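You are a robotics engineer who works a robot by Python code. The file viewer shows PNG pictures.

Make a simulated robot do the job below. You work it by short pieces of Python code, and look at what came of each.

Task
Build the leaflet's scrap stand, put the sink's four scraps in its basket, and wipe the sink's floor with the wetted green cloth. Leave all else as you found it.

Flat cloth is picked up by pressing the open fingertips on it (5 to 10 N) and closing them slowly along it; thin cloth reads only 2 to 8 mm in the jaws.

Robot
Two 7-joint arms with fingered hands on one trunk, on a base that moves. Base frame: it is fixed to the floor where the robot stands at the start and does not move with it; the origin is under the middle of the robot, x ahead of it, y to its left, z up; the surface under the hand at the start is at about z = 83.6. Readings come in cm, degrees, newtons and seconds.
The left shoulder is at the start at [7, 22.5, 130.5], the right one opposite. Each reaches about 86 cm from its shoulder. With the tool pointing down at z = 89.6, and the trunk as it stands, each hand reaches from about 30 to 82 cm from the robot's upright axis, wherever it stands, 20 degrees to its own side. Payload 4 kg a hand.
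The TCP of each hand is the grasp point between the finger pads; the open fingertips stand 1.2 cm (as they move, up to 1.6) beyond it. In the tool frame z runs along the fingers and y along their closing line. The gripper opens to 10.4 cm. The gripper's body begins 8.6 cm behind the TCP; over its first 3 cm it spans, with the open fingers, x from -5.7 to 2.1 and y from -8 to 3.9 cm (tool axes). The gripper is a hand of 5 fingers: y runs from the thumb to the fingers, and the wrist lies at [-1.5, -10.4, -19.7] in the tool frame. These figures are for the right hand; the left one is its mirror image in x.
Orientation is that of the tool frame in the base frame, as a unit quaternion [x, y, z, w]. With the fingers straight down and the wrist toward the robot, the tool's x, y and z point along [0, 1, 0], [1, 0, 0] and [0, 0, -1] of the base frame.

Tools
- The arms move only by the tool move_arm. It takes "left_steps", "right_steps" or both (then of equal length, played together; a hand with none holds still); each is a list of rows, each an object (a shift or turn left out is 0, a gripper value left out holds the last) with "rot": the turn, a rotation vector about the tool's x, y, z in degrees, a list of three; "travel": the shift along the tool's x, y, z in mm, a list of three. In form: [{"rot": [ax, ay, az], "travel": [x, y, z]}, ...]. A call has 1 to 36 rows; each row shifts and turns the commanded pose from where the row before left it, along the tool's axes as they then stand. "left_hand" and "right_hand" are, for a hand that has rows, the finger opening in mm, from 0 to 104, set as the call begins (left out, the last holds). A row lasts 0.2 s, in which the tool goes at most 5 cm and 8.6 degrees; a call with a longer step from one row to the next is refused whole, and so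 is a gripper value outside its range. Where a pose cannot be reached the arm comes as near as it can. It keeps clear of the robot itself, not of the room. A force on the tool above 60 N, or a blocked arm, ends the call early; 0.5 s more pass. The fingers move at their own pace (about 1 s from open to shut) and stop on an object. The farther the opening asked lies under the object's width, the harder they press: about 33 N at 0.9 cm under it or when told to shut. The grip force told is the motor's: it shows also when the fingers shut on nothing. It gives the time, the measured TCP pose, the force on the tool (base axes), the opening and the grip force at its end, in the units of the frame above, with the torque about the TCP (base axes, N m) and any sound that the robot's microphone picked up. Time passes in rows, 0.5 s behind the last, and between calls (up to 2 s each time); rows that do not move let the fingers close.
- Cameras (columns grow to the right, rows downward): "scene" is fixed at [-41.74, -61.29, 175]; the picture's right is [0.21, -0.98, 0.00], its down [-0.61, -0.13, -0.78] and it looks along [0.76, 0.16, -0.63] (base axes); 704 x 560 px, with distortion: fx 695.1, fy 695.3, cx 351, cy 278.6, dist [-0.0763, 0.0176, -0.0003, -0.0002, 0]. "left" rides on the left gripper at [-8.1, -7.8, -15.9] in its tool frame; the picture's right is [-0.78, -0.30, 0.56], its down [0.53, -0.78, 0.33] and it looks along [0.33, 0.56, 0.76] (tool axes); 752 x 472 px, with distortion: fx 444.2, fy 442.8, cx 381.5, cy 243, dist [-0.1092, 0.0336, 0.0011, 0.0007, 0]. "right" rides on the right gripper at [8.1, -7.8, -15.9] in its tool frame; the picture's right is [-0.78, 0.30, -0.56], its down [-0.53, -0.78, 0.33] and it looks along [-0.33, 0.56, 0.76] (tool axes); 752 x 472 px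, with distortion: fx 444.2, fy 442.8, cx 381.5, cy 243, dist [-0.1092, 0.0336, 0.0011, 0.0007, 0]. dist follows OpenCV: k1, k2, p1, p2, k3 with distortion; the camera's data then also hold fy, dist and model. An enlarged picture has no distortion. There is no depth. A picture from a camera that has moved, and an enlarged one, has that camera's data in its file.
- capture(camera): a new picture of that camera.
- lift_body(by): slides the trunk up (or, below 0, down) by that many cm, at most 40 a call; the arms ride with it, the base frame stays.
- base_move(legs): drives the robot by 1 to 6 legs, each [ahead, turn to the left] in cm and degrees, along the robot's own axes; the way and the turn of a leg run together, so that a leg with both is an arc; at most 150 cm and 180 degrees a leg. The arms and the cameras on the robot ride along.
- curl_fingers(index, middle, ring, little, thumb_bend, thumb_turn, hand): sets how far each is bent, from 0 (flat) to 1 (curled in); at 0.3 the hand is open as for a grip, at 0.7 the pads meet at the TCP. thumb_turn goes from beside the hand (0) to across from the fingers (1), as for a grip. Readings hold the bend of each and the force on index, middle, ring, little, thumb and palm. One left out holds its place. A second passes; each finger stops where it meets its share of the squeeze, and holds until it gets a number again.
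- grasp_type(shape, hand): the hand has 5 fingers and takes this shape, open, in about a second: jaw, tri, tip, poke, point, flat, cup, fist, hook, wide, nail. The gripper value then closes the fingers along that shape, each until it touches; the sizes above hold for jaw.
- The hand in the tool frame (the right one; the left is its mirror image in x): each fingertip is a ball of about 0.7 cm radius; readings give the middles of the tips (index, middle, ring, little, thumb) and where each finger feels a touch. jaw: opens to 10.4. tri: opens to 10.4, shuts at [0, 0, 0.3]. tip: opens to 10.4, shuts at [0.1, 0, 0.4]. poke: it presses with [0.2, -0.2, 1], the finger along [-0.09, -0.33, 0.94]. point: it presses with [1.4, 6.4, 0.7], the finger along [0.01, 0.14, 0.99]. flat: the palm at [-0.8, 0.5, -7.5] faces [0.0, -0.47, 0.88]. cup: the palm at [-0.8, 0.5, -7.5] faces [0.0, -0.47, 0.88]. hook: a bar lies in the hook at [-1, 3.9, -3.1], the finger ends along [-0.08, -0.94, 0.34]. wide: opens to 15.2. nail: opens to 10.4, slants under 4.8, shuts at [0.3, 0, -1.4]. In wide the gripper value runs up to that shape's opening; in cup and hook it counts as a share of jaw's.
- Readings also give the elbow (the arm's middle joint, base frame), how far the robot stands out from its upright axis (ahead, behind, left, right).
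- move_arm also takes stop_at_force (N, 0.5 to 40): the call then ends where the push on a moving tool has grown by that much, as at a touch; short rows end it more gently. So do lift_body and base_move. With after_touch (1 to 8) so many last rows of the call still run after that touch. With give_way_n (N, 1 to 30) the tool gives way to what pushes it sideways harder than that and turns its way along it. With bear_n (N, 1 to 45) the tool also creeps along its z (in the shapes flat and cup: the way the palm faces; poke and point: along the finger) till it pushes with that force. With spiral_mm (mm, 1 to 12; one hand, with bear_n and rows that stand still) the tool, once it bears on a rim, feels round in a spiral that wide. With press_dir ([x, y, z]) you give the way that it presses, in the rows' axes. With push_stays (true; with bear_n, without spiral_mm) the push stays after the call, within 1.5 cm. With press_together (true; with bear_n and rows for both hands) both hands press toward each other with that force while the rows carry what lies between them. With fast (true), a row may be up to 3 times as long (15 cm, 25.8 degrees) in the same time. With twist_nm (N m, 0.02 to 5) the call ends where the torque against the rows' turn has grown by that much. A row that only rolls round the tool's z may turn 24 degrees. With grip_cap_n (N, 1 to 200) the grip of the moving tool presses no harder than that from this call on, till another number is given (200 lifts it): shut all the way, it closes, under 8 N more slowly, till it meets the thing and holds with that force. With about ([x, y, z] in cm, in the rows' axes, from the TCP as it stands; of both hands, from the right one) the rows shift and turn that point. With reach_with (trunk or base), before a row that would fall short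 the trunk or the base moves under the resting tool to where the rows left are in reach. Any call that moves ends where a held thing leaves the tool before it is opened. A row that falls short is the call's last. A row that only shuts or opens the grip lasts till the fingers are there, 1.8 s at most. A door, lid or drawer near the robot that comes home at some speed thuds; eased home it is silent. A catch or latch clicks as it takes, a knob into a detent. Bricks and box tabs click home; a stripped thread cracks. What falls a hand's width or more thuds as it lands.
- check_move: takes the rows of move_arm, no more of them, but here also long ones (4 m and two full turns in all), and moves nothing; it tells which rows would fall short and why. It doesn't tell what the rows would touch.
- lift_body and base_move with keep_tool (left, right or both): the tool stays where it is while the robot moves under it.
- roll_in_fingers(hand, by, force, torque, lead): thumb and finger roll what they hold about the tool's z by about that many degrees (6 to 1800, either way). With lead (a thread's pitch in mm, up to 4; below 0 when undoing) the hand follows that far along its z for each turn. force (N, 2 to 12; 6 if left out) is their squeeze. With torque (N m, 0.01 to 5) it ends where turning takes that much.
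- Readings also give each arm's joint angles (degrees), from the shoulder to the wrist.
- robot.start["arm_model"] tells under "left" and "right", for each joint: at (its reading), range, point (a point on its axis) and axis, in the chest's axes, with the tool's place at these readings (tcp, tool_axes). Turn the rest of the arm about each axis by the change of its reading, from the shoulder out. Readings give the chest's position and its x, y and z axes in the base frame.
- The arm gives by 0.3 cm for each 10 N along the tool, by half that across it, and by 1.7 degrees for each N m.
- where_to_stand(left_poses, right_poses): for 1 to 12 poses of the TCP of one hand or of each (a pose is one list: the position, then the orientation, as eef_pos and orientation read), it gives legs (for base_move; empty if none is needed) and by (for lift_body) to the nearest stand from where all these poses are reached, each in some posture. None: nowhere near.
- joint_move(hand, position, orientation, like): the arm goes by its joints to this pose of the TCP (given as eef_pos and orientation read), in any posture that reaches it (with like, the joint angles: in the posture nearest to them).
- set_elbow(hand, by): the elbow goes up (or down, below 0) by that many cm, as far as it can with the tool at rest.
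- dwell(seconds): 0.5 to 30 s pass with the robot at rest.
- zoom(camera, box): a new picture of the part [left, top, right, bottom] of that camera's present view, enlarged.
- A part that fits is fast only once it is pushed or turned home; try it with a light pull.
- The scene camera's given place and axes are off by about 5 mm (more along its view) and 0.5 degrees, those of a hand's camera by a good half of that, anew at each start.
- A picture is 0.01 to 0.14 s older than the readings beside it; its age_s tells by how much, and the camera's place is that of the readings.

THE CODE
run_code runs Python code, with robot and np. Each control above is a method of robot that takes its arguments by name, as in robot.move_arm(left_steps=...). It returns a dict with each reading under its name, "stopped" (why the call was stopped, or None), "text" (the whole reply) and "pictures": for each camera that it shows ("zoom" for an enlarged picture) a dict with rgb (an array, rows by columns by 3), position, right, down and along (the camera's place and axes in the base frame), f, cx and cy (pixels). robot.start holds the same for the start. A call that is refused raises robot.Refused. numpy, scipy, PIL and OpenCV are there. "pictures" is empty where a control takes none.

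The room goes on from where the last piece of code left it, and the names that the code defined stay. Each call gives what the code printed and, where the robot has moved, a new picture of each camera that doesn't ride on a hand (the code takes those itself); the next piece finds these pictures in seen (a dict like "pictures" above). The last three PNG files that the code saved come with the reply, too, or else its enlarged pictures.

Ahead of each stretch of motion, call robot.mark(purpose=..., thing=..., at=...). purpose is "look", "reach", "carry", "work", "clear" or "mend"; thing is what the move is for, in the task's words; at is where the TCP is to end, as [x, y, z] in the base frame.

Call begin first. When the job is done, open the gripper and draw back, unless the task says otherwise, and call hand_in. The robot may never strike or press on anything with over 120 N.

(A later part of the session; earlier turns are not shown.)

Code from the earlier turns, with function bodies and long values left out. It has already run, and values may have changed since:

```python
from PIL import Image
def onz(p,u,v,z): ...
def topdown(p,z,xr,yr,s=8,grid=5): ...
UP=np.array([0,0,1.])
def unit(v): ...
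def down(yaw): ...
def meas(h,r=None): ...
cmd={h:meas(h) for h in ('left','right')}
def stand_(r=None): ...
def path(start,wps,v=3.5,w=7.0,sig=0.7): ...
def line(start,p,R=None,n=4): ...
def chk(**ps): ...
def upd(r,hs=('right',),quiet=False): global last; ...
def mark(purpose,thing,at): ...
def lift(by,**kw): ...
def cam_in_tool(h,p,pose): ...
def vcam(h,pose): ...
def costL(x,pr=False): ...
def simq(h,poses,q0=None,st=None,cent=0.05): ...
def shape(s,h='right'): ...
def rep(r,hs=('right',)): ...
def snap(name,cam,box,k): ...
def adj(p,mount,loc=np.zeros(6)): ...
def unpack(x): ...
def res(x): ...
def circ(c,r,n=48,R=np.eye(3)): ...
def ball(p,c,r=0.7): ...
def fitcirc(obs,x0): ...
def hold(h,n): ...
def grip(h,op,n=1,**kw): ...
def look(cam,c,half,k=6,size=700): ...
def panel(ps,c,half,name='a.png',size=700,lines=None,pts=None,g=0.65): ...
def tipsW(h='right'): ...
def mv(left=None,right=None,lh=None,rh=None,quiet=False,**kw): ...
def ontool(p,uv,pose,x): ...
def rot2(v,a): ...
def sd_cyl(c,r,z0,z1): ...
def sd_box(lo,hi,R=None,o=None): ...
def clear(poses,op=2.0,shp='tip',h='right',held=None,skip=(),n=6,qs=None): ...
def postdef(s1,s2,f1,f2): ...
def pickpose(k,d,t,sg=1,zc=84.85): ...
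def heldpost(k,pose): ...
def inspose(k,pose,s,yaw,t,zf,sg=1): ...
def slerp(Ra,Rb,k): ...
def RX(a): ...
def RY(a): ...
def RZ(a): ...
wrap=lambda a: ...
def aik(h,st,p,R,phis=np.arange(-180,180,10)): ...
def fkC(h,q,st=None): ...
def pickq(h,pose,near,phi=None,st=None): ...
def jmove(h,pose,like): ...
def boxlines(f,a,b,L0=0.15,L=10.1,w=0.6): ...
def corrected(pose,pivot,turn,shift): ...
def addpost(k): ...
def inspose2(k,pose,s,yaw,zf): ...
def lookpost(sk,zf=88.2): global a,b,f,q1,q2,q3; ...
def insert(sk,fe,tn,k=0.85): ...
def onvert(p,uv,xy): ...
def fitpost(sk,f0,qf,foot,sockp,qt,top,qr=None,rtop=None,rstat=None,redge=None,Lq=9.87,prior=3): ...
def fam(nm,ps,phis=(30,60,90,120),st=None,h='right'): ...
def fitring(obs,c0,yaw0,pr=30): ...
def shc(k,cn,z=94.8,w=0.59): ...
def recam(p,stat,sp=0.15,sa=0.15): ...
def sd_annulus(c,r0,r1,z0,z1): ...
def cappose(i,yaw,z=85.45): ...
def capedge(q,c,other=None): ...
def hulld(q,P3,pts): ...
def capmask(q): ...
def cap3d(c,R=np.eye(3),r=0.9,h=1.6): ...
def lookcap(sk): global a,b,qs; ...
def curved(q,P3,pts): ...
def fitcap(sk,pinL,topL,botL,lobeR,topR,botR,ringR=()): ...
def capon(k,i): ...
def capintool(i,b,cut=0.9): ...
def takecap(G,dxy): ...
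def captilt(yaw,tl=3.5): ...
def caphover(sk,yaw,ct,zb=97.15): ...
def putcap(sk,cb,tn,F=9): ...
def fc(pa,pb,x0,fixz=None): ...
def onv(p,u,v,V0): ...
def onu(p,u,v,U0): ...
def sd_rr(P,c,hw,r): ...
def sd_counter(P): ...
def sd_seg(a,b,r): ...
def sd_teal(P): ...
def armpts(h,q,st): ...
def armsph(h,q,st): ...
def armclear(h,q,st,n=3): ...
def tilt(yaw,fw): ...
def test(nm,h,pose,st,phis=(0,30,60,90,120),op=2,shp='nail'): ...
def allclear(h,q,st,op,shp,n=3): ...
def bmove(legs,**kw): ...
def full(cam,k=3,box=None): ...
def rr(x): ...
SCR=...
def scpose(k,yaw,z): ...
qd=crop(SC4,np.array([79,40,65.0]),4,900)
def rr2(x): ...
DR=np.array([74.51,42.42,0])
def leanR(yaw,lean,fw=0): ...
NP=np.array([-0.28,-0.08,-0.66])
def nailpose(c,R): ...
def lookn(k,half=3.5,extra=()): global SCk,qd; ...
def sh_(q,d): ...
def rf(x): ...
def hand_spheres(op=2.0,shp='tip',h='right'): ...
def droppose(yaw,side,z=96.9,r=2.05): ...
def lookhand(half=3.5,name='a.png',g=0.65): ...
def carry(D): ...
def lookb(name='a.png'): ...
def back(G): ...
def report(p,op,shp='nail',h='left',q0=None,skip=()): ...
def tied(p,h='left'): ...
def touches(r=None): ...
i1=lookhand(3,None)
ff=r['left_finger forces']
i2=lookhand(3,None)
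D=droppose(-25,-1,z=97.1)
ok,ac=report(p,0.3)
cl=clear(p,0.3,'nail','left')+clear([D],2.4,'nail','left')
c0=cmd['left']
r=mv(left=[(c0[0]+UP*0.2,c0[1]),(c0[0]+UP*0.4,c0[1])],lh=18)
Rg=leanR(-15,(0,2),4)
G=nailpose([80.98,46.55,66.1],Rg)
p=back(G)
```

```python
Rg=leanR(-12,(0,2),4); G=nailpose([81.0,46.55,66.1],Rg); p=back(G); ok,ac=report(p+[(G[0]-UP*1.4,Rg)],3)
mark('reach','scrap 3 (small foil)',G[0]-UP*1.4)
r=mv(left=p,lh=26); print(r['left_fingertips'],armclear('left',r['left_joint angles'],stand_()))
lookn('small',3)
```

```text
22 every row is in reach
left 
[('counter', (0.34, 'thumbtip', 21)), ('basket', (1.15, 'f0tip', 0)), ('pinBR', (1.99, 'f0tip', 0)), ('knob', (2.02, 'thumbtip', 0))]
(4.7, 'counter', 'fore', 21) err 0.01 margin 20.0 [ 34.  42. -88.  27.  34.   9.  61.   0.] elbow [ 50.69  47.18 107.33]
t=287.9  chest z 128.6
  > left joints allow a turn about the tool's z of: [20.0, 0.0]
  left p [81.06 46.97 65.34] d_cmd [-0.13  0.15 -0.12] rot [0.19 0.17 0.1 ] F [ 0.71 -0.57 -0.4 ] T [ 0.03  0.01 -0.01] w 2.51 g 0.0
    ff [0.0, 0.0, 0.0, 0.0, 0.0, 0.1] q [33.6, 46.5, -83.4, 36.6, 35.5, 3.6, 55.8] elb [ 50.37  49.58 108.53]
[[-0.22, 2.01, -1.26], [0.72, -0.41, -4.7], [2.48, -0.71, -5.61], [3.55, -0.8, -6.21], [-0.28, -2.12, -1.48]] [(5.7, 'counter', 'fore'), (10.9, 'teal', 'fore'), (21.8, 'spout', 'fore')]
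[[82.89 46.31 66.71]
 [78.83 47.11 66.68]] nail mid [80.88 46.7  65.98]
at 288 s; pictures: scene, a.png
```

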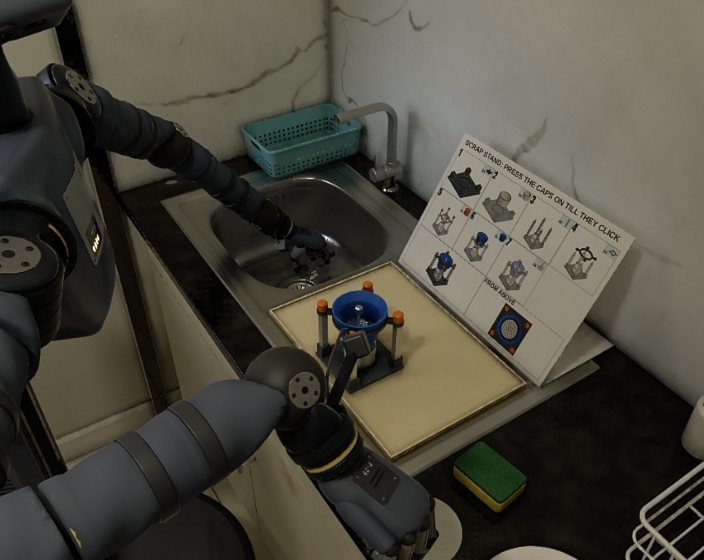

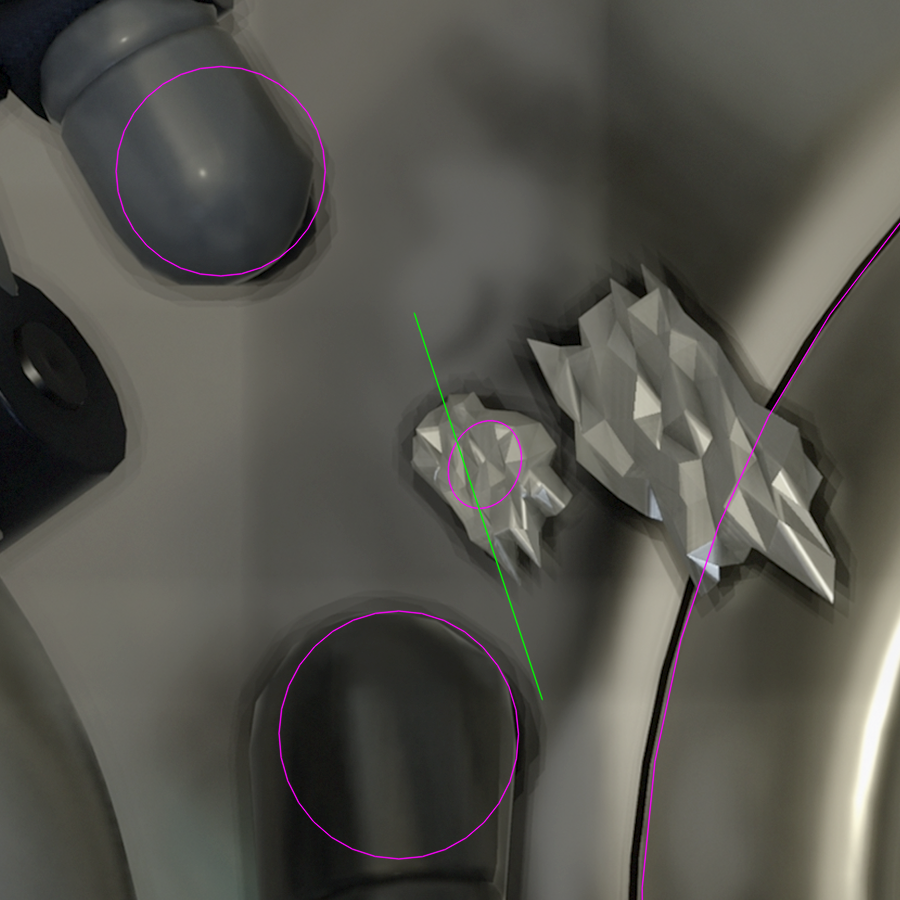

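```python
pr,Rr=meas('left'); c=onz(qd,488,470,64.95); n=pr+Rr@NP+np.array([-0.03,0.08,0]); sh=(c-n)*[1,1,0]+np.array([0,0.06,0]); print(c,sh); SCR['small']=c
def setdown(sh,op,first=0.5):
    c0=cmd['left']; g=c0[0]+sh-UP*first
    p=line(c0,g,n=3); p+=line(p[-1],g-UP*1.4,n=7)
    r=mv(left=p,lh=op,stop_at_force=2.5); print(armclear('left',r['left_joint angles'],stand_(),1))
    r=mv(left=hold('left',2),bear_n=3); print(r['left_fingertips']); touches(); return r
r=setdown(sh,19); lookn('small',3)
```

```text
[80.86 46.46 64.95] [ 0.02 -0.26  0.  ]
t=290.2 STOPPED: stopped in row 9 (left hand): the force on the tool changed by as much as was asked; the commanded pose now lies on the row's line, as far along as the tool got chest z 128.6
  > left_touch: [[-0.6, 1.77, -0.75], -, -, -, -]
  > left joints allow a turn about the tool's z of: [10.0, 0.0]
  > stopped in row 9 (left hand): the force on the tool changed by as much as was asked; the commanded pose now lies on the row's line, as far along as the tool got
  left p [81.31 46.49 64.12] d_cmd [ 0.11 -0.07  0.  ] rot [ 0.14  0.07 -0.01] F [-0.21 -0.92  0.4 ] T [-0.02 -0.02  0.02] w 1.92 g 0.0
    ff [0.9, 0.1, 0.1, 0.0, 0.0, 0.0] q [34.8, 42.3, -88.1, 29.5, 35.9, 6.9, 58.9] elb [ 50.68  47.71 107.27]
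[(4.9, 'counter', 'fore')]
t=290.9  chest z 128.6
  > left_mean force: [0.03, 0.02, 1.35]
  > left_touch: [[-0.6, 1.97, -0.71], -, -, -, -]
  > right_mean force: [0.17, -0.21, 0.56]
  > left joints allow a turn about the tool's z of: [10.0, 0.0]
  left p [81.27 46.51 64.09] d_cmd [0. 0. 0.] rot [ 0.14  0.07 -0.01] F [ 0.14 -0.42  2.7 ] T [-0.06 -0.01  0.01] w 1.92 g 0.1
    ff [1.8, 0.1, 0.0, 0.0, 0.0, 0.0] q [34.7, 42.3, -87.9, 29.4, 35.9, 7.0, 58.8] elb [ 50.68  47.71 107.27]
[[-0.31, 1.71, -1.43], [0.8, -0.46, -4.74], [2.49, -0.69, -5.49], [3.55, -0.8, -6.21], [-0.19, -1.8, -1.45]]
touch [83.02 45.49 64.9 ] r 9.04
[[82.78 45.81 65.61]
 [79.37 46.67 65.42]] nail mid [81.09 46.23 64.73]
at 291 s; pictures: scene, a.png
```

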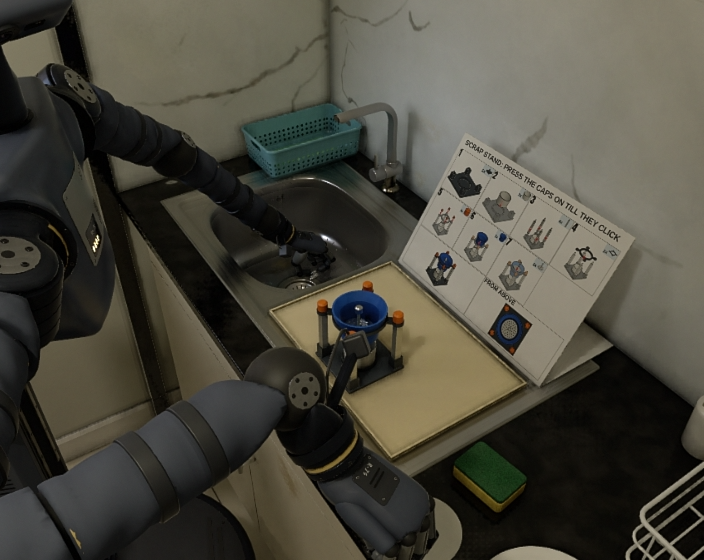

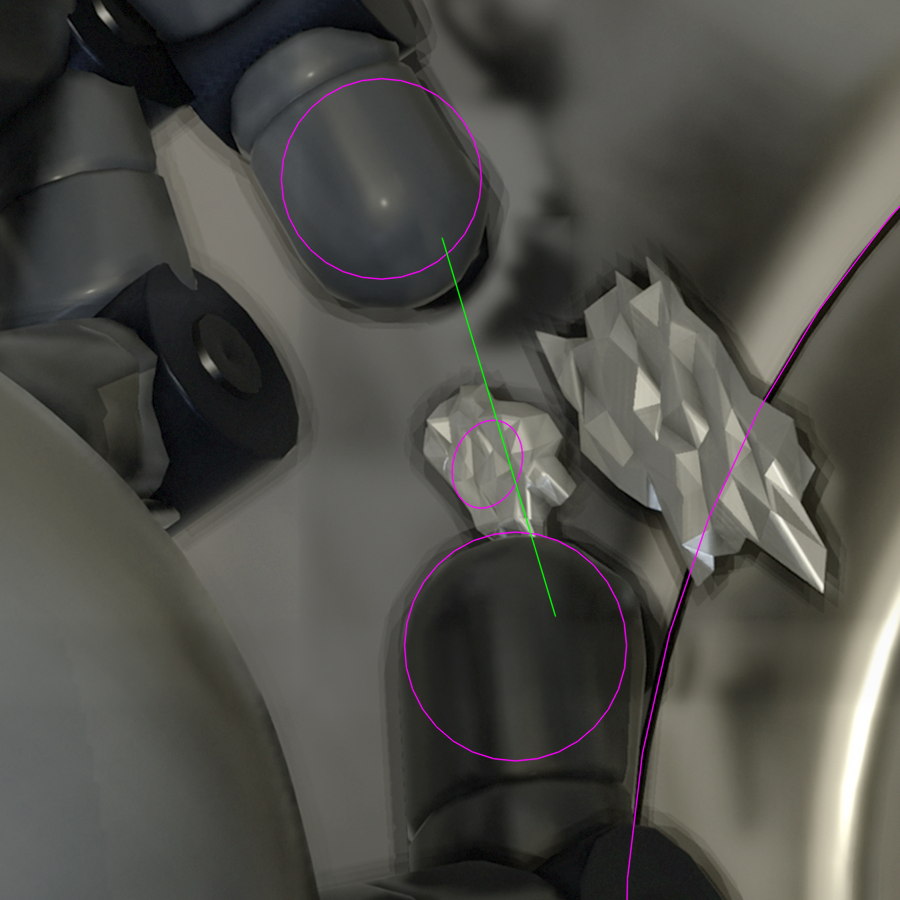

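```python
def pinchlift(name,D):
    r=mv(left=hold('left',4),lh=0,bear_n=3,grip_cap_n=5); print(r['left_fingertips']); touches()
    i1=lookhand(3,None); ff=r['left_finger forces']
    if ff[0]>2 and ff[4]>2:
        mark('carry',name,D[0]); c0=cmd['left']; r=mv(left=line(c0,c0[0]+UP*2.4,n=3)); print(r['left_fingertips'])
    i2=lookhand(3,None); Image.fromarray(np.hstack([i1,i2])).save('a.png'); return r
D=droppose(-25,1,z=97.2); D=(D[0]+D[1][:,1]*-0.6,D[1])
r=pinchlift('scrap 3 (small foil)',D)
```

```text
t=292.9  chest z 128.5
  > left_mean force: [0.29, 0.12, 3.55]
  > left_touch: [[-0.35, 0.64, -0.92], -, -, -, [-0.45, -0.67, -0.93]]
  > right_mean force: [0.04, 0.0, 0.02]
  > left joints allow a turn about the tool's z of: [10.0, 0.0]
  left p [81.18 46.55 64.04] d_cmd [0. 0. 0.] rot [ 0.09  0.23 -0.01] F [0.35 0.49 3.4 ] T [-0.05  0.01  0.02] w 0.76 g 5.0
    ff [5.4, 0.2, 0.0, 0.0, 3.6, 0.0] q [34.9, 42.1, -88.7, 29.0, 35.9, 7.2, 59.4] elb [ 50.86  47.31 107.44]
[[-0.38, 0.87, -1.42], [0.86, -0.31, -5.75], [2.46, -0.58, -6.41], [3.73, -0.61, -6.95], [-0.29, -1.16, -1.66]]
touch [81.68 46.05 64.98] r 8.03
touch [80.38 46.23 64.91] r 6.99
t=293.9 STOPPED: stopped in row 3 (left hand): the held thing left the tool; the commanded pose is now the measured one chest z 128.6
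  > left joints allow a turn about the tool's z of: [10.0, 0.0]
  > stopped in row 3 (left hand): the held thing left the tool; the commanded pose is now the measured one
  left p [81.32 46.46 64.86] d_cmd [0. 0. 0.] rot [0. 0. 0.] F [-0.07 -0.49 -0.3 ] T [-0.    0.01 -0.01] w 0.0 g 4.5
    ff [0.0, 0.1, 0.0, 0.0, 0.0, 0.0] q [34.0, 45.0, -84.5, 34.5, 35.8, 4.3, 56.2] elb [ 50.52  48.89 108.05]
[[-0.39, 0.58, -1.33], [0.73, -0.33, -4.74], [2.52, -0.67, -5.44], [3.53, -0.85, -6.25], [-0.36, -0.71, -1.39]]
at 294 s; pictures: scene, a.png
```

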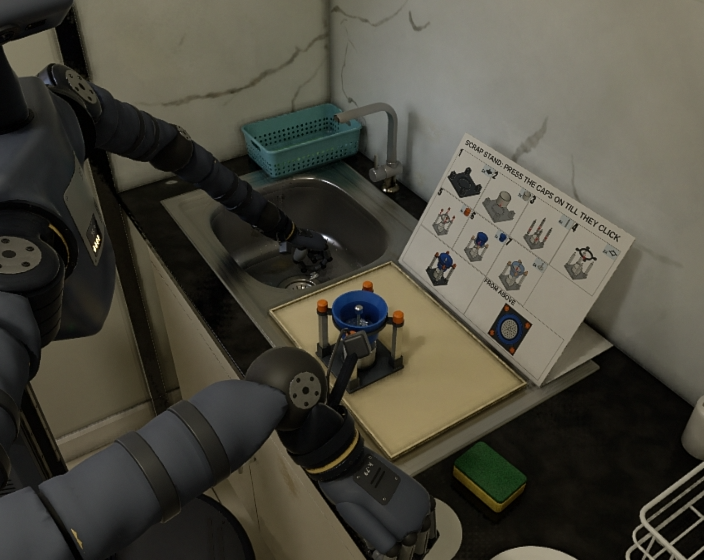

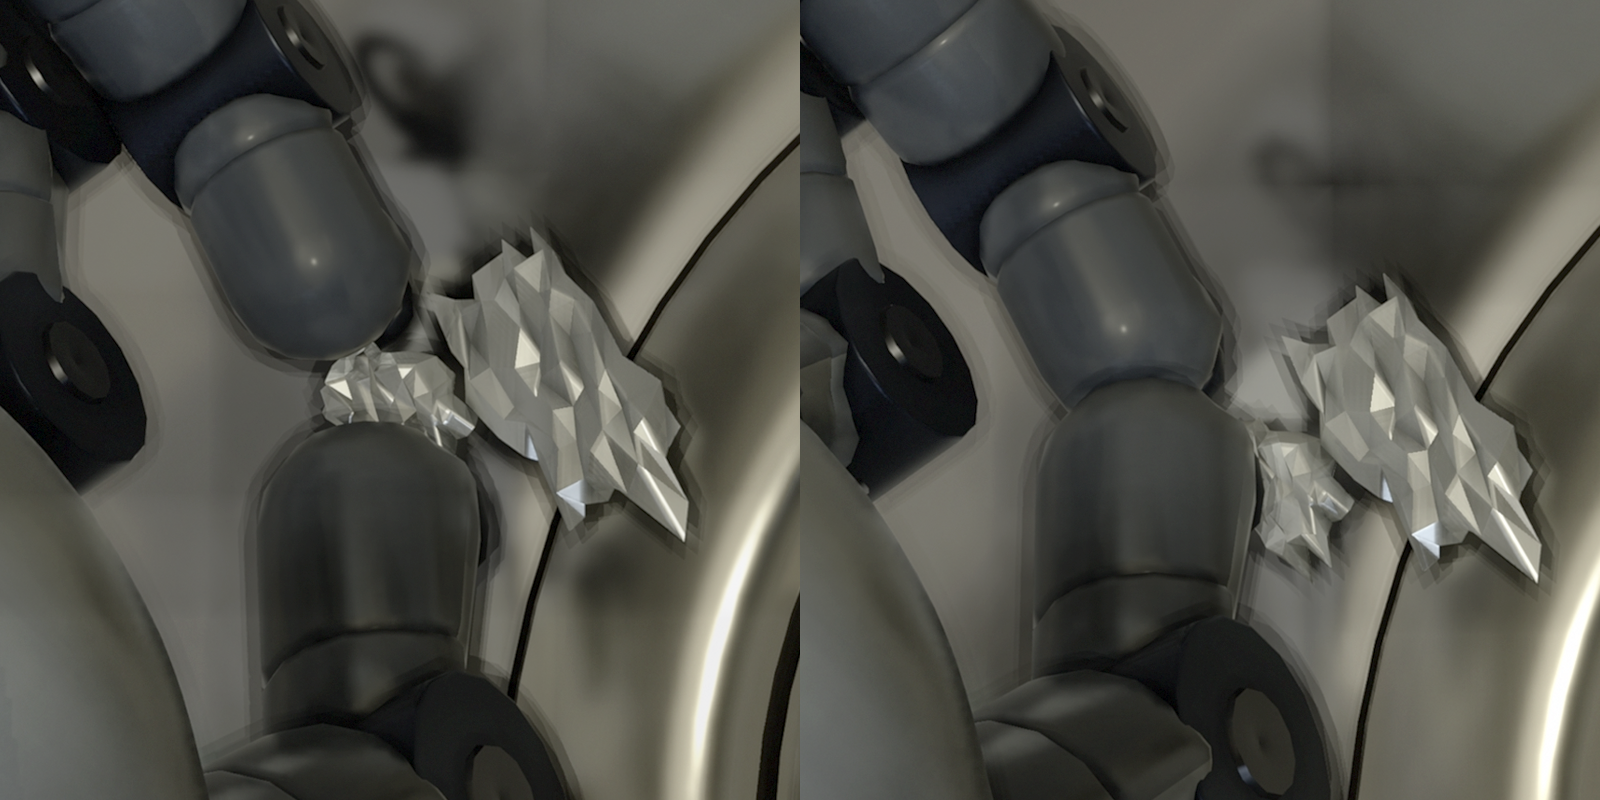

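```python
mark('mend','scrap 3 (small foil)',cmd['left'][0]-UP*0.8)
pr,Rr=meas('left'); n=pr+Rr@NP; print(n)
Rg=leanR(-10,(0,2),8); G=nailpose([80.85,46.45,65.6],Rg)
print(chk(left=[G,(G[0]-UP*1.3,Rg)])['text'][:40])
r=mv(left=line(cmd['left'],*G,n=2),lh=24); print(r['left_fingertips'],armclear('left',r['left_joint angles'],stand_(),1))
lookn('small',3)
```

```text
[81.15 46.19 65.5 ]
every row is in reach
left fingertips at
t=294.9  chest z 128.6
  > left joints allow a turn about the tool's z of: [0.0, 0.0]
  left p [81.02 46.65 65.02] d_cmd [-0.05 -0.06  0.05] rot [ 0.13 -0.13  0.02] F [-0.21  0.07  0.2 ] T [-0.02 -0.04 -0.02] w 2.49 g 0.0
    ff [0.0, 0.0, 0.0, 0.1, 0.0, 0.1] q [22.2, 44.2, -56.3, 38.4, 30.5, 1.7, 42.2] elb [ 47.03  49.97 106.01]
[[-0.24, 2.01, -1.41], [0.73, -0.33, -4.74], [2.52, -0.79, -5.64], [3.53, -0.85, -6.25], [-0.27, -1.99, -1.45]] [(3.0, 'counter', 'fore')]
[[82.74 46.05 66.68]
 [78.83 46.72 66.18]] nail mid [80.8  46.39 65.65]
at 295 s; pictures: scene, a.png
```

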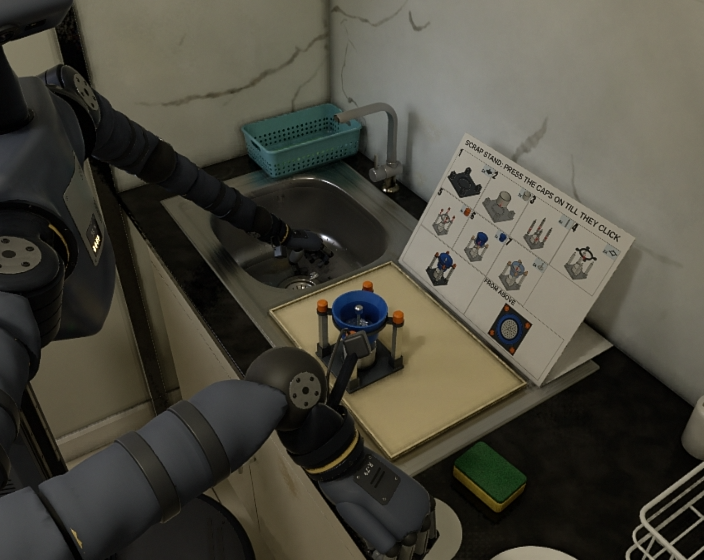

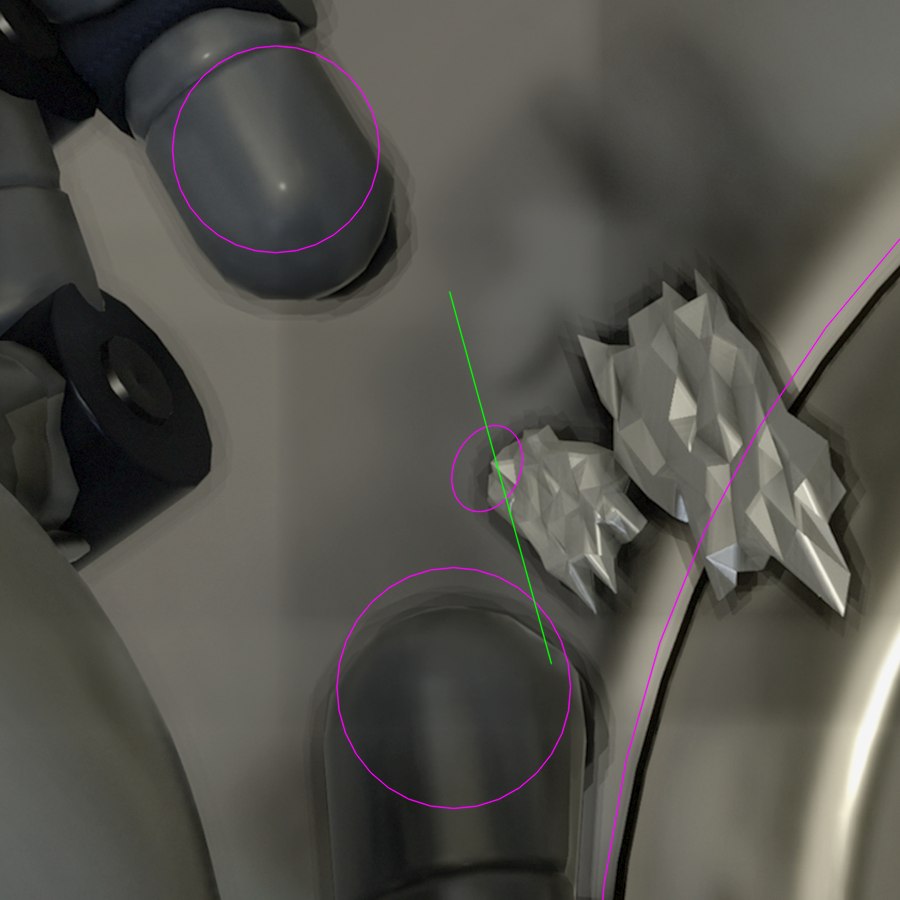

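```python
def visnail(q,pi,pt):
    T=tipsW('left'); pr,Rr=meas('left'); a_=onz(q,*pi,T[0][2]); b_=onz(q,*pt,T[4][2]); m=(a_+b_)/2+Rr[:,2]*0.78
    print('tips seen in tool',Rr.T@(a_-pr),Rr.T@(b_-pr)); return m
n=visnail(qd,(288,193),(455,725)); cs=onz(qd,565,510,64.95); cb_=onz(qd,718,440,64.95); print(n,cs,cb_)
print([onz(qd,*x,64.95)[:2] for x in [(580,337),(665,283),(697,272),(843,615),(722,598),(845,490)]])
Rg=leanR(8,(0,2),7.5); G=nailpose(cmd['left'][0]+cmd['left'][1]@NP+(cb_-n)*[1,1,0]+UP*0.25,Rg)
p=path(cmd['left'],[(cmd['left'][0]+UP*0.25,cmd['left'][1]),G],sig=0.5); report(p+[(G[0]-UP*1.3,Rg)],3.4)
test('big','left',(G[0]-UP*1.3,Rg),stand_(),phis=(60,75,90,105,120))
```

```text
tips seen in tool [-0.25  1.62 -1.46] [-0.22 -2.22 -1.48]
[80.59 46.47 65.66] [80.17 46.08 64.95] [79.8  44.92 64.95]
[array([81.17, 45.41]), array([81.04, 44.7 ]), array([80.93, 44.47]), array([78.26, 44.78]), array([78.89, 45.41]), array([78.92, 44.36])]
6 every row is in reach
left 
[('counter', (-0.0, 'thumbtip', 5)), ('teal', (9.42, 'palm', 0)), ('rimL', (12.85, 'camera', 4)), ('tapbody', (18.79, 'palm', 0))]
(-0.5, 'counter', 'fore', 5) err 0.01 margin 36.0 [ 11.  28.  -7.  44.  -2. -17.  42.   0.] elbow [ 41.89  44.79 100.12]
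big d 60.8 [('counter', (0.09, 'thumbtip', 0)), ('teal', (10.75, 'palm', 0))]
    [ 60  12  32 -19  44  -6 -17  58  42] [(-0.0, 'counter', 'fore'), (17.2, 'teal', 'fore')]
    [ 75  15  37 -35  44 -11 -18  78  42] [(0.6, 'counter', 'fore'), (17.2, 'teal', 'fore')]
    [ 90  20  41 -52  44 -14 -19  96  42] [(1.4, 'counter', 'fore'), (17.2, 'teal', 'fore')]
    [105  26  43 -71  44 -16 -21 112  42] [(2.0, 'counter', 'fore'), (17.2, 'teal', 'fore')]
    [120  34  44 -90  44 -16 -22 128  42] [(2.6, 'counter', 'fore'), (17.2, 'teal', 'fore')]
at 295 s; pictures: scene
```

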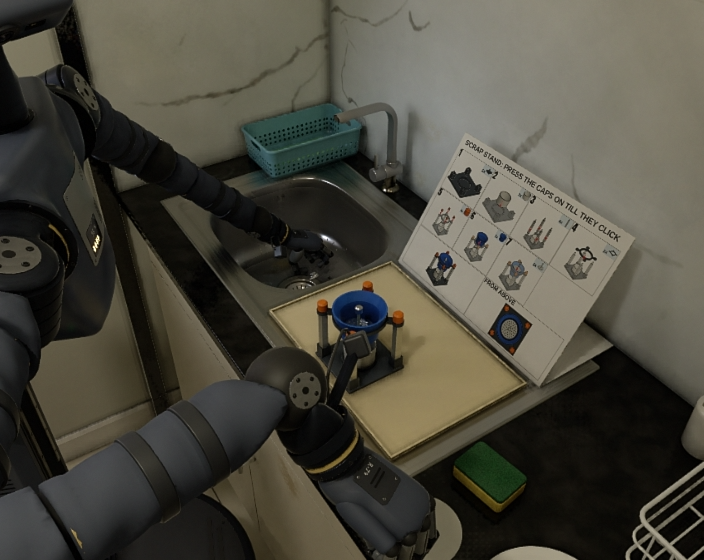

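```python
Rg=leanR(3,(0,2),7); G=nailpose(cmd['left'][0]+cmd['left'][1]@NP+(cb_-n)*[1,1,0]+UP*0.35,Rg)
p=line(cmd['left'],*G,n=3); ok,ac=report(p,3.4)
mark('reach','scrap 3 (long foil)',G[0]-UP*1.3)
r=mv(left=p,lh=38); print(r['left_fingertips'],armclear('left',r['left_joint angles'],stand_(),1))
ez=r['left_elbow'][2]
if ez<106: r=robot.set_elbow(hand='left',by=float(108-ez)); upd(r,('left',)); print(armclear('left',r['left_joint angles'],stand_(),1))
SCR['big']=np.array([80.05,45.05,64.95]); lookn('big',3.5)
```

```text
3 every row is in reach
left 
[('counter', (1.18, 'thumbtip', 0)), ('teal', (9.95, 'palm', 0)), ('rimL', (13.64, 'camera', 2)), ('tapbody', (18.9, 'palm', 0))]
(1.0, 'counter', 'fore', 2) err 0.01 margin 40.0 [ 10.  34. -16.  49.   9. -17.  39.   0.] elbow [ 42.09  47.66 101.54]
t=295.8  chest z 128.6
  > left joints allow a turn about the tool's z of: [10.0, -80.0]
  left p [80.24 45.36 65.37] d_cmd [0.03 0.15 0.05] rot [-0.08 -0.16  0.16] F [-0.42  0.28 -0.1 ] T [-0.01  0.01  0.02] w 3.78 g 0.1
    ff [0.1, 0.1, 0.0, 0.1, 0.0, 0.0] q [9.5, 34.0, -17.1, 49.4, 8.5, -17.0, 40.5] elb [ 42.2   47.7  101.68]
[[-0.19, 2.56, -1.36], [0.73, -0.33, -4.74], [2.52, -0.79, -5.64], [3.53, -0.85, -6.25], [-0.03, -2.75, -1.49]] [(1.1, 'counter', 'fore')]
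t=297.6  chest z 128.6
  left p [80.25 45.33 65.32] d_cmd [0.04 0.12 0.  ] rot [-0.07 -0.15  0.  ] F [-0.14  0.71  0.1 ] T [-0.01  0.02  0.03] w 3.78 g 0.0
    ff [0.0, 0.0, 0.1, 0.0, 0.0, 0.0] q [26.5, 47.4, -71.5, 49.6, -15.0, -18.5, 109.1] elb [ 47.98  51.15 107.63]
[(3.1, 'counter', 'fore')]
[[82.63 45.21 66.99]
 [77.34 45.11 66.45]] nail mid [80.1  45.02 65.95]
at 298 s; pictures: scene, a.png
```

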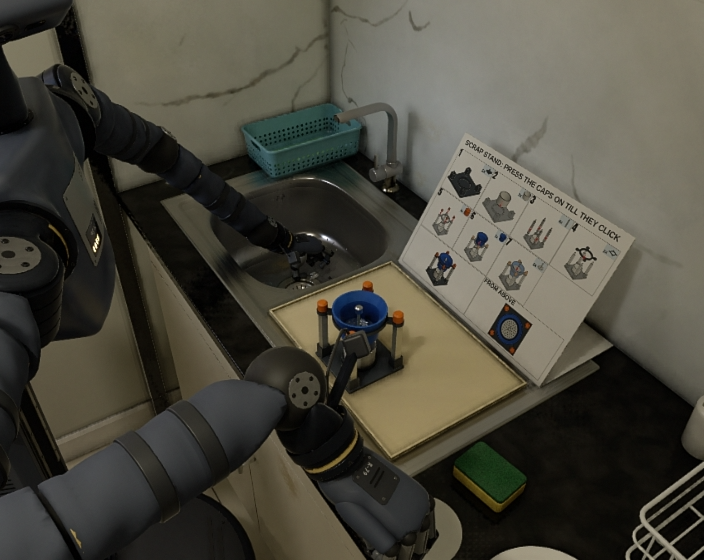

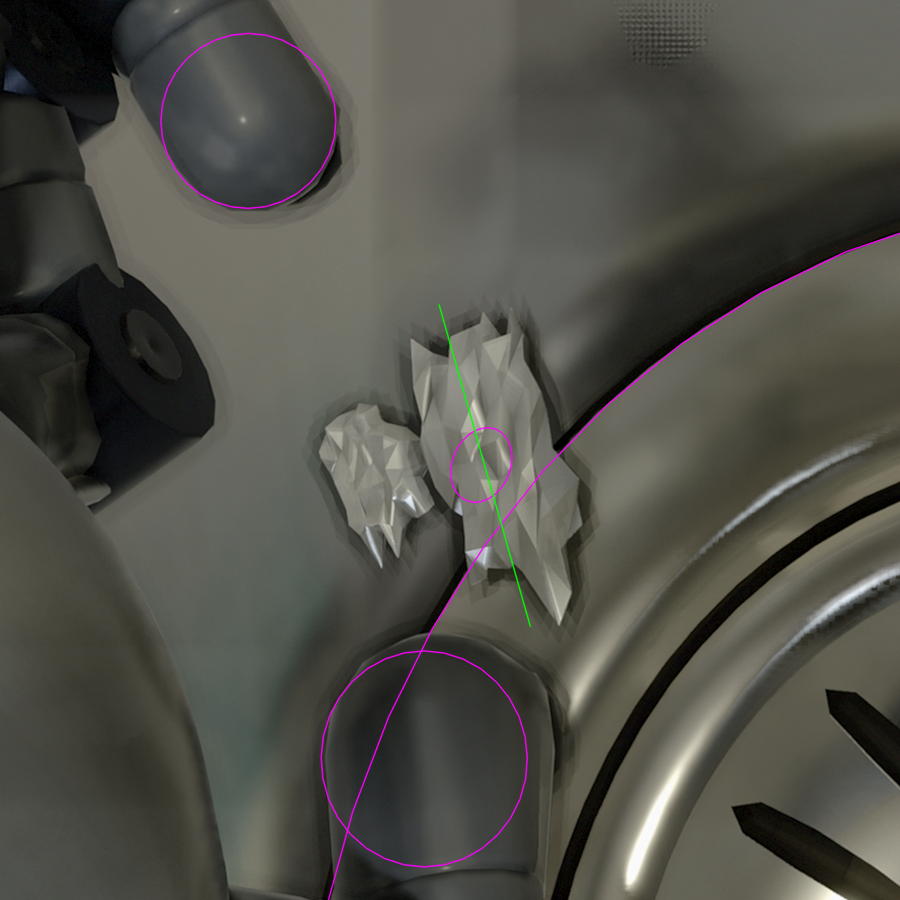

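```python
def setdown(sh,op,first=0.5,F=4.5):
    c0=cmd['left']; g=c0[0]+sh-UP*first
    p=line(c0,g,n=3); p+=line(p[-1],g-UP*1.4,n=7)
    r=mv(left=p,lh=op,stop_at_force=2.5); print(armclear('left',r['left_joint angles'],stand_(),1))
    r=mv(left=hold('left',3),bear_n=F); print(r['left_fingertips']); touches(); return r
r=setdown(np.array([0,-0.08,0]),31); lookn('big',3.5)
```

```text
t=299.9 STOPPED: stopped in row 9 (left hand): the force on the tool changed by as much as was asked; the commanded pose now lies on the row's line, as far along as the tool got chest z 128.4
  > left_touch: [-, -, -, -, [0.21, -2.15, -0.65]]
  > left joints allow a turn about the tool's z of: [40.0, -70.0]
  > stopped in row 9 (left hand): the force on the tool changed by as much as was asked; the commanded pose now lies on the row's line, as far along as the tool got
  left p [80.24 45.26 64.02] d_cmd [ 0.03  0.13 -0.  ] rot [-0.03 -0.05  0.01] F [-0.49 -1.48  0.2 ] T [-0.01  0.01 -0.03] w 3.08 g 0.1
    ff [0.0, 0.0, 0.0, 0.1, 0.5, 0.0] q [25.7, 44.1, -68.9, 44.1, -18.7, -15.9, 110.3] elb [ 48.19  49.17 106.26]
[(2.2, 'counter', 'fore')]
t=300.7  chest z 128.5
  > left_mean force: [-0.58, -0.03, 2.94]
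  > left_touch: [[-0.62, 1.89, -0.57], -, -, -, [0.25, -2.08, -0.79]]
  > right_mean force: [-0.43, 0.38, -0.18]
  > left joints allow a turn about the tool's z of: [40.0, -70.0]
  left p [80.14 45.11 63.89] d_cmd [0. 0. 0.] rot [-0.03 -0.05  0.01] F [-0.64 -0.35  3.7 ] T [0.01 0.1  0.01] w 3.09 g 0.1
    ff [0.3, 0.0, 0.0, 0.0, 4.1, 0.0] q [25.6, 43.8, -68.6, 43.5, -19.0, -15.5, 110.4] elb [ 48.06  49.38 106.11]
[[-0.21, 2.34, -1.4], [0.97, -0.42, -4.68], [2.52, -0.79, -5.64], [3.72, -0.81, -6.2], [-0.21, -2.21, -1.52]]
touch [81.98 44.56 64.67] r 7.77
touch [77.97 45.23 64.42] r 4.46
[[82.3  44.96 65.56]
 [77.78 44.74 65.12]] nail mid [80.   44.8  64.52]
at 301 s; pictures: scene, a.png
```

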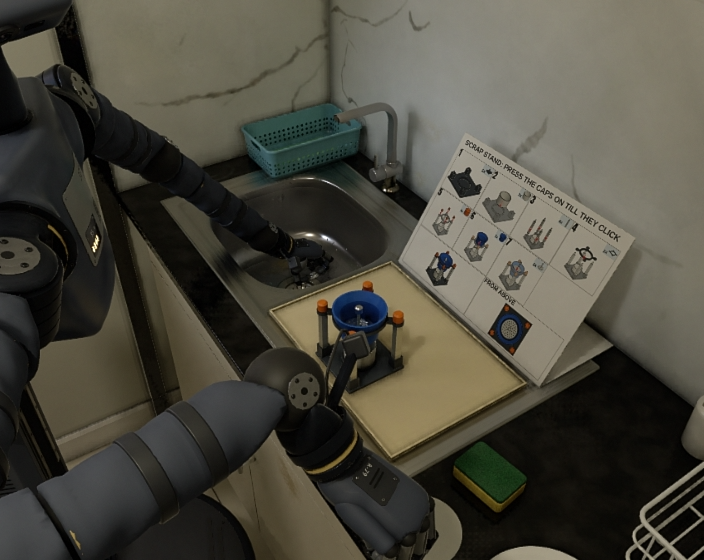

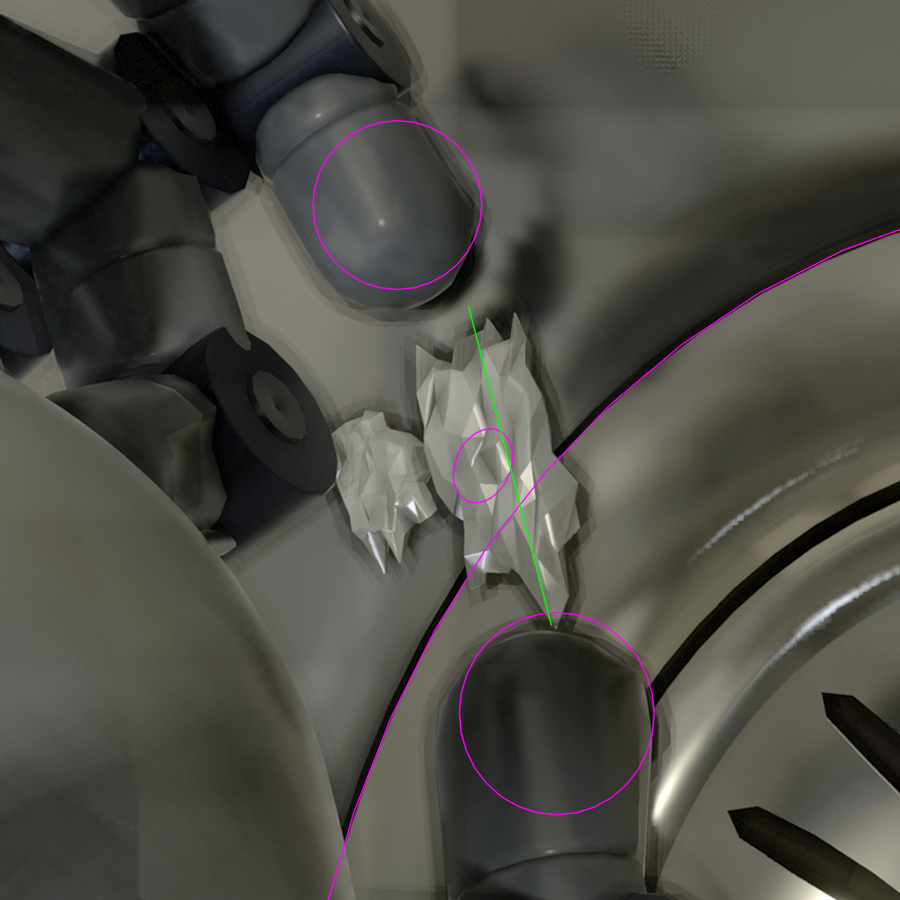

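```python
def pinchlift(name,D,F=4):
    r=mv(left=hold('left',4),lh=0,bear_n=F,grip_cap_n=5); print(r['left_fingertips']); touches()
    i1=lookhand(3,None); ff=r['left_finger forces']
    if ff[0]>2 and ff[4]>2:
        mark('carry',name,D[0]); c0=cmd['left']; r=mv(left=line(c0,c0[0]+UP*2.4,n=3)); print(r['left_fingertips'])
    i2=lookhand(3,None); Image.fromarray(np.hstack([i1,i2])).save('a.png'); return r
D=droppose(-25,1,z=97.4,r=1.9)
r=pinchlift('scrap 3 (long foil)',D)
```

```text
t=302.4 STOPPED: stopped in row 4 (left hand): the held thing left the tool; the commanded pose is now the measured one chest z 128.4
  > left_mean force: [-1.17, 0.42, 3.75]
  > right_mean force: [0.09, -0.08, 0.0]
  > left joints allow a turn about the tool's z of: [40.0, -70.0]
  > stopped in row 4 (left hand): the held thing left the tool; the commanded pose is now the measured one
  left p [80.19 45.21 63.85] d_cmd [0. 0. 0.] rot [0. 0. 0.] F [0.14 0.57 0.2 ] T [-0.01  0.02  0.  ] w 0.86 g 4.5
    ff [0.1, 0.0, 0.1, 0.0, 0.0, 0.1] q [25.5, 43.6, -68.3, 43.3, -19.5, -15.5, 110.6] elb [ 48.07  49.58 105.96]
[[-0.39, 0.76, -1.5], [0.87, -0.4, -5.48], [2.54, -0.66, -6.13], [3.62, -0.88, -6.66], [-0.19, -1.37, -1.65]]
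at 303 s; pictures: scene, a.png
```

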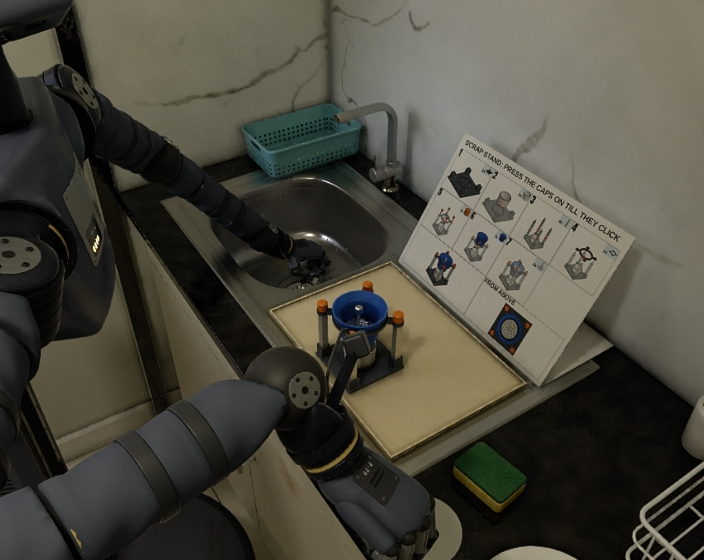

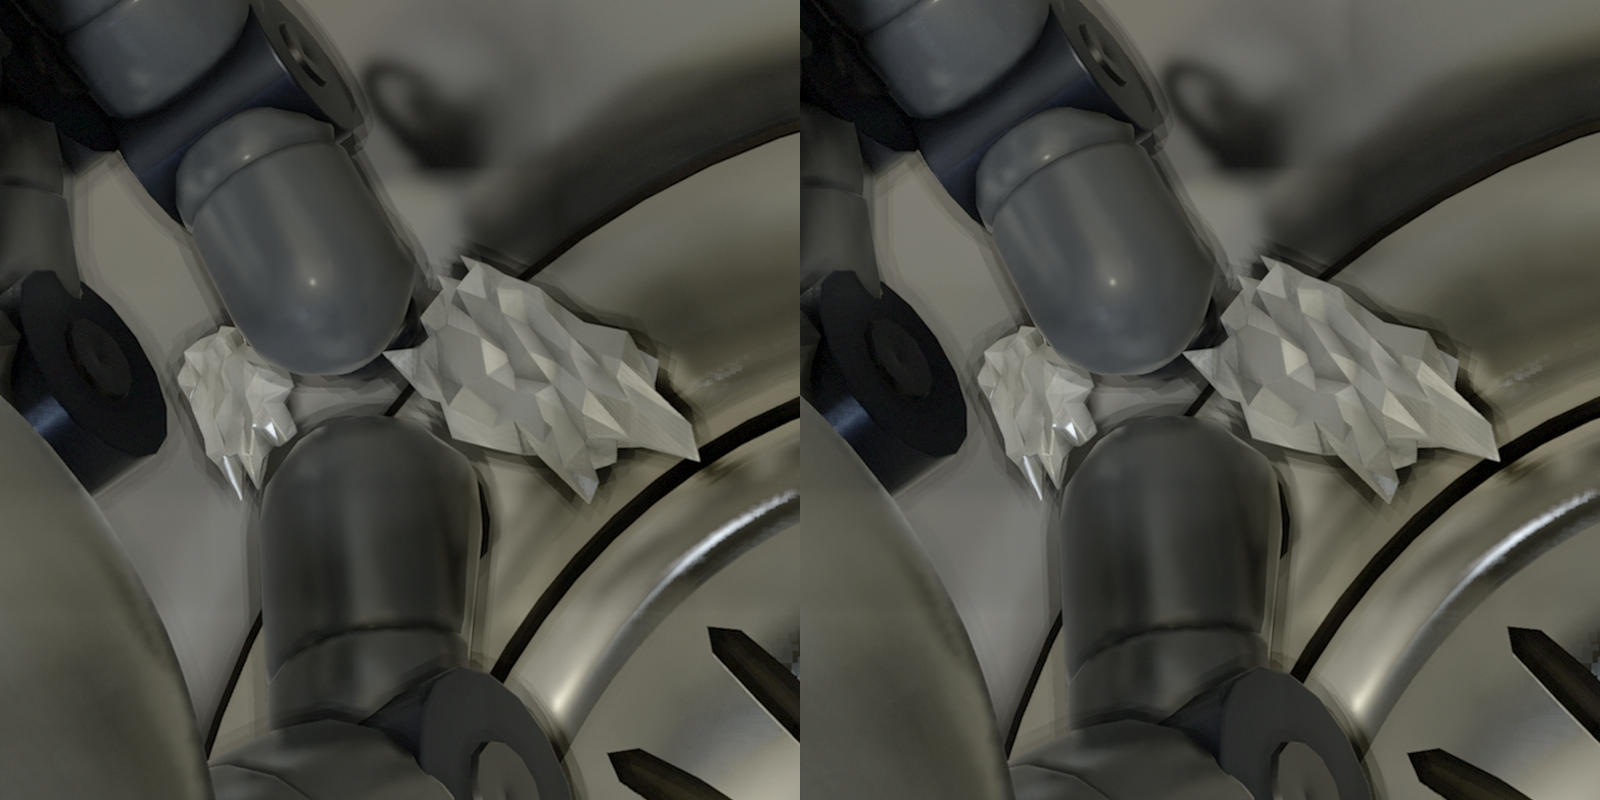

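```python
pr,Rr=meas('left'); SCk=look('left',np.array([80,44.5,64.9]),4)
Image.fromarray(topdown(SCk,64.85,(76,84),(40,49),s=100,grid=1)).save('a.png')
def surfR(c,yaw,s=5.5,fw=2): return leanR(yaw,unit((np.array(c)-DR)*[1,1,0])*s,fw)
cB=np.array([79.6,43.6,64.6])
for yaw in (-45,-55):
    Rg=surfR(cB,yaw); Gf=nailpose(cB,Rg); c0=cmd['left']
    p=path(c0,[(c0[0]+UP*2,c0[1]),(Gf[0]+UP*8,Rg)],sig=0.6); report(p,2.4)
    s_=stand_(); st2=(s_[0],s_[1],s_[2],s_[3]-6.5); q1=simq('left',p,cent=0)[-1][:7]
    q2=simq('left',line((Gf[0]+UP*1.5,Rg),Gf[0],n=3),q0=q1,st=st2,cent=0)[-1]; print(np.round(q2),allclear('left',q2[:7],st2,2,'nail',4))
```

```text
10 every row is in reach
left 
[('counter', (0.46, 'thumbtip', 0)), ('teal', (7.37, 'wrist', 9)), ('tapbody', (13.24, 'palm', 9)), ('rimL', (13.9, 'camera', 1))]
(2.3, 'counter', 'fore', 0) err 0.01 margin 44.0 [ 27.  57. -64.  53. -35.  21.  90.   0.] elbow [ 48.36  54.9  111.54]
[ 26.  54. -61.  48. -34.  23.  87.   0.] [(0.23, 'counter', 'thumbtip'), (3.5, 'counter', 'fore'), (8.04, 'teal', 'wrist'), (8.3, 'teal', 'fore')]
11 every row is in reach
left 
[('counter', (0.5, 'thumbtip', 0)), ('teal', (5.54, 'wrist', 10)), ('tapbody', (12.95, 'palm', 10)), ('rimL', (13.91, 'camera', 0))]
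(2.3, 'counter', 'fore', 0) err 0.01 margin 44.0 [ 29.  54. -60.  46. -39.  32.  83.   0.] elbow [ 49.01  53.62 110.71]
[ 29.  51. -59.  40. -38.  34.  80.   0.] [(0.25, 'counter', 'thumbtip'), (4.0, 'counter', 'fore'), (6.23, 'teal', 'wrist'), (6.5, 'teal', 'fore')]
at 303 s; pictures: scene, a.png
```

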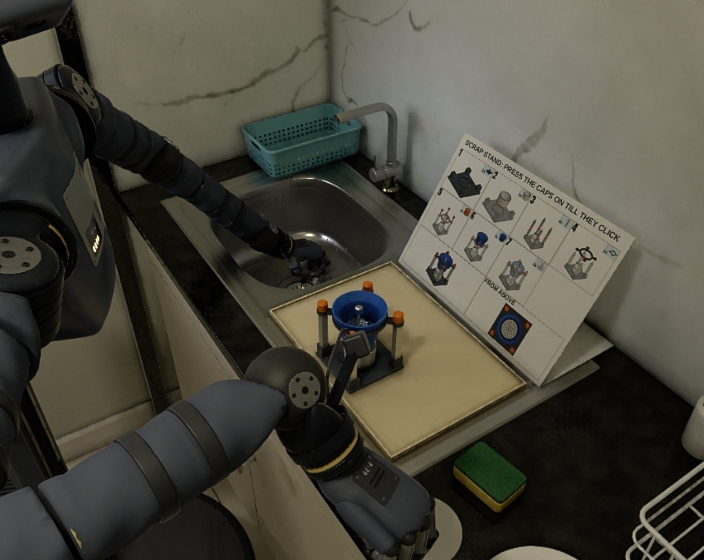

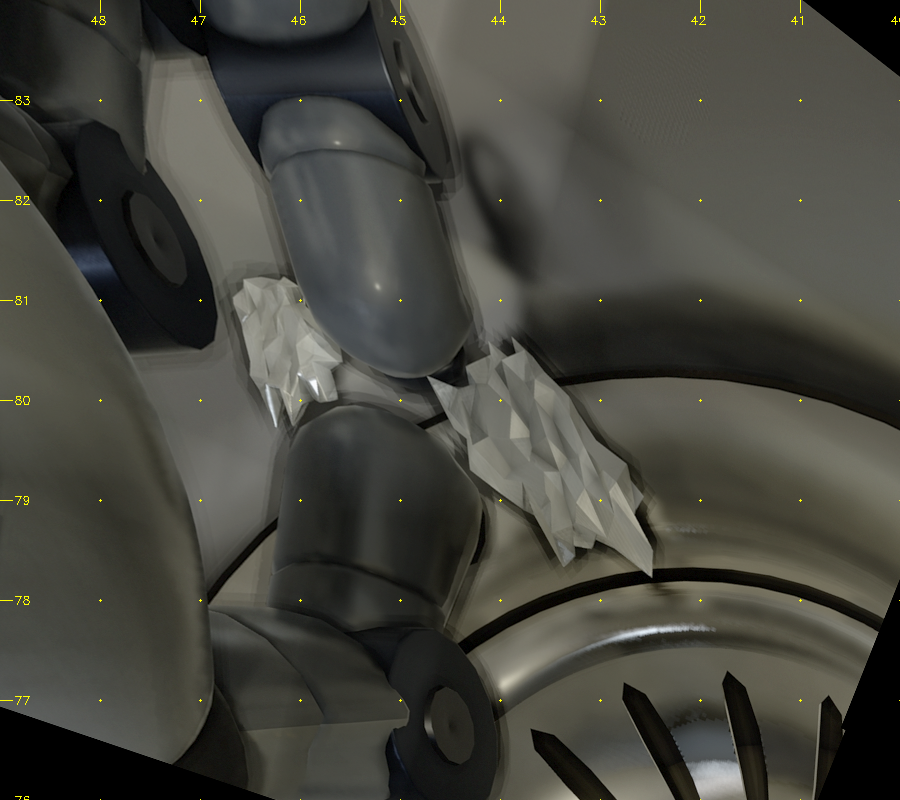

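```python
SCR['big']=np.array([79.48,43.58,64.8]); SCR['small']=np.array([80.55,46.15,64.95])
cB=np.array([79.48,43.58,64.6]); Rg=surfR(cB,-55); Gf=nailpose(cB,Rg); c0=cmd['left']
p=path(c0,[(c0[0]+UP*2,c0[1]),(Gf[0]+UP*7.9,Rg)],sig=0.6)
mark('mend','scrap 3 (long foil)',Gf[0])
r=mv(left=p,lh=28,quiet=True)
r=lift(-6.5); print(r['left_fingertips'],allclear('left',r['left_joint angles'],stand_(),2.8,'nail',4))
lookn('big',3.5)
```

```text
t=306.4  chest z 122.1
  left p [79.92 43.56 65.51] d_cmd [ 0.1  -0.11  0.14] rot [-0.12 -0.21 -0.04] F [ 0.28 -0.14 -0.4 ] T [0. 0. 0.] w 2.76 g 0.1
    ff [0.0, 0.0, 0.1, 0.0, 0.1, 0.1] q [29.3, 53.9, -61.4, 45.0, -37.8, 32.1, 82.1] elb [ 49.24  53.77 104.41]
  right p [ 37.88 -43.92 102.79] d_cmd [-0.03  0.08  0.14] rot [0. 0. 0.] F [-0.42  0.28 -0.4 ] T [-0.02  0.02 -0.02] w 3.41 g 0.1
    ff [0.1, 0.0, 0.1, 0.1, 0.0, 0.0] q [72.3, 95.7, -72.7, 126.2, 55.7, -77.5, 75.3] elb [  0.81 -39.06 123.21]
[[-0.18, 2.05, -1.45], [0.84, -0.43, -4.75], [2.46, -0.69, -5.65], [3.69, -0.81, -6.27], [-0.19, -2.19, -1.62]] [(1.83, 'counter', 'thumbtip'), (4.2, 'counter', 'fore'), (6.26, 'teal', 'wrist'), (6.5, 'teal', 'fore')]
[[80.77 41.79 67.09]
 [78.34 45.27 66.94]] nail mid [79.57 43.48 66.13]
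at 306 s; pictures: scene, a.png
```

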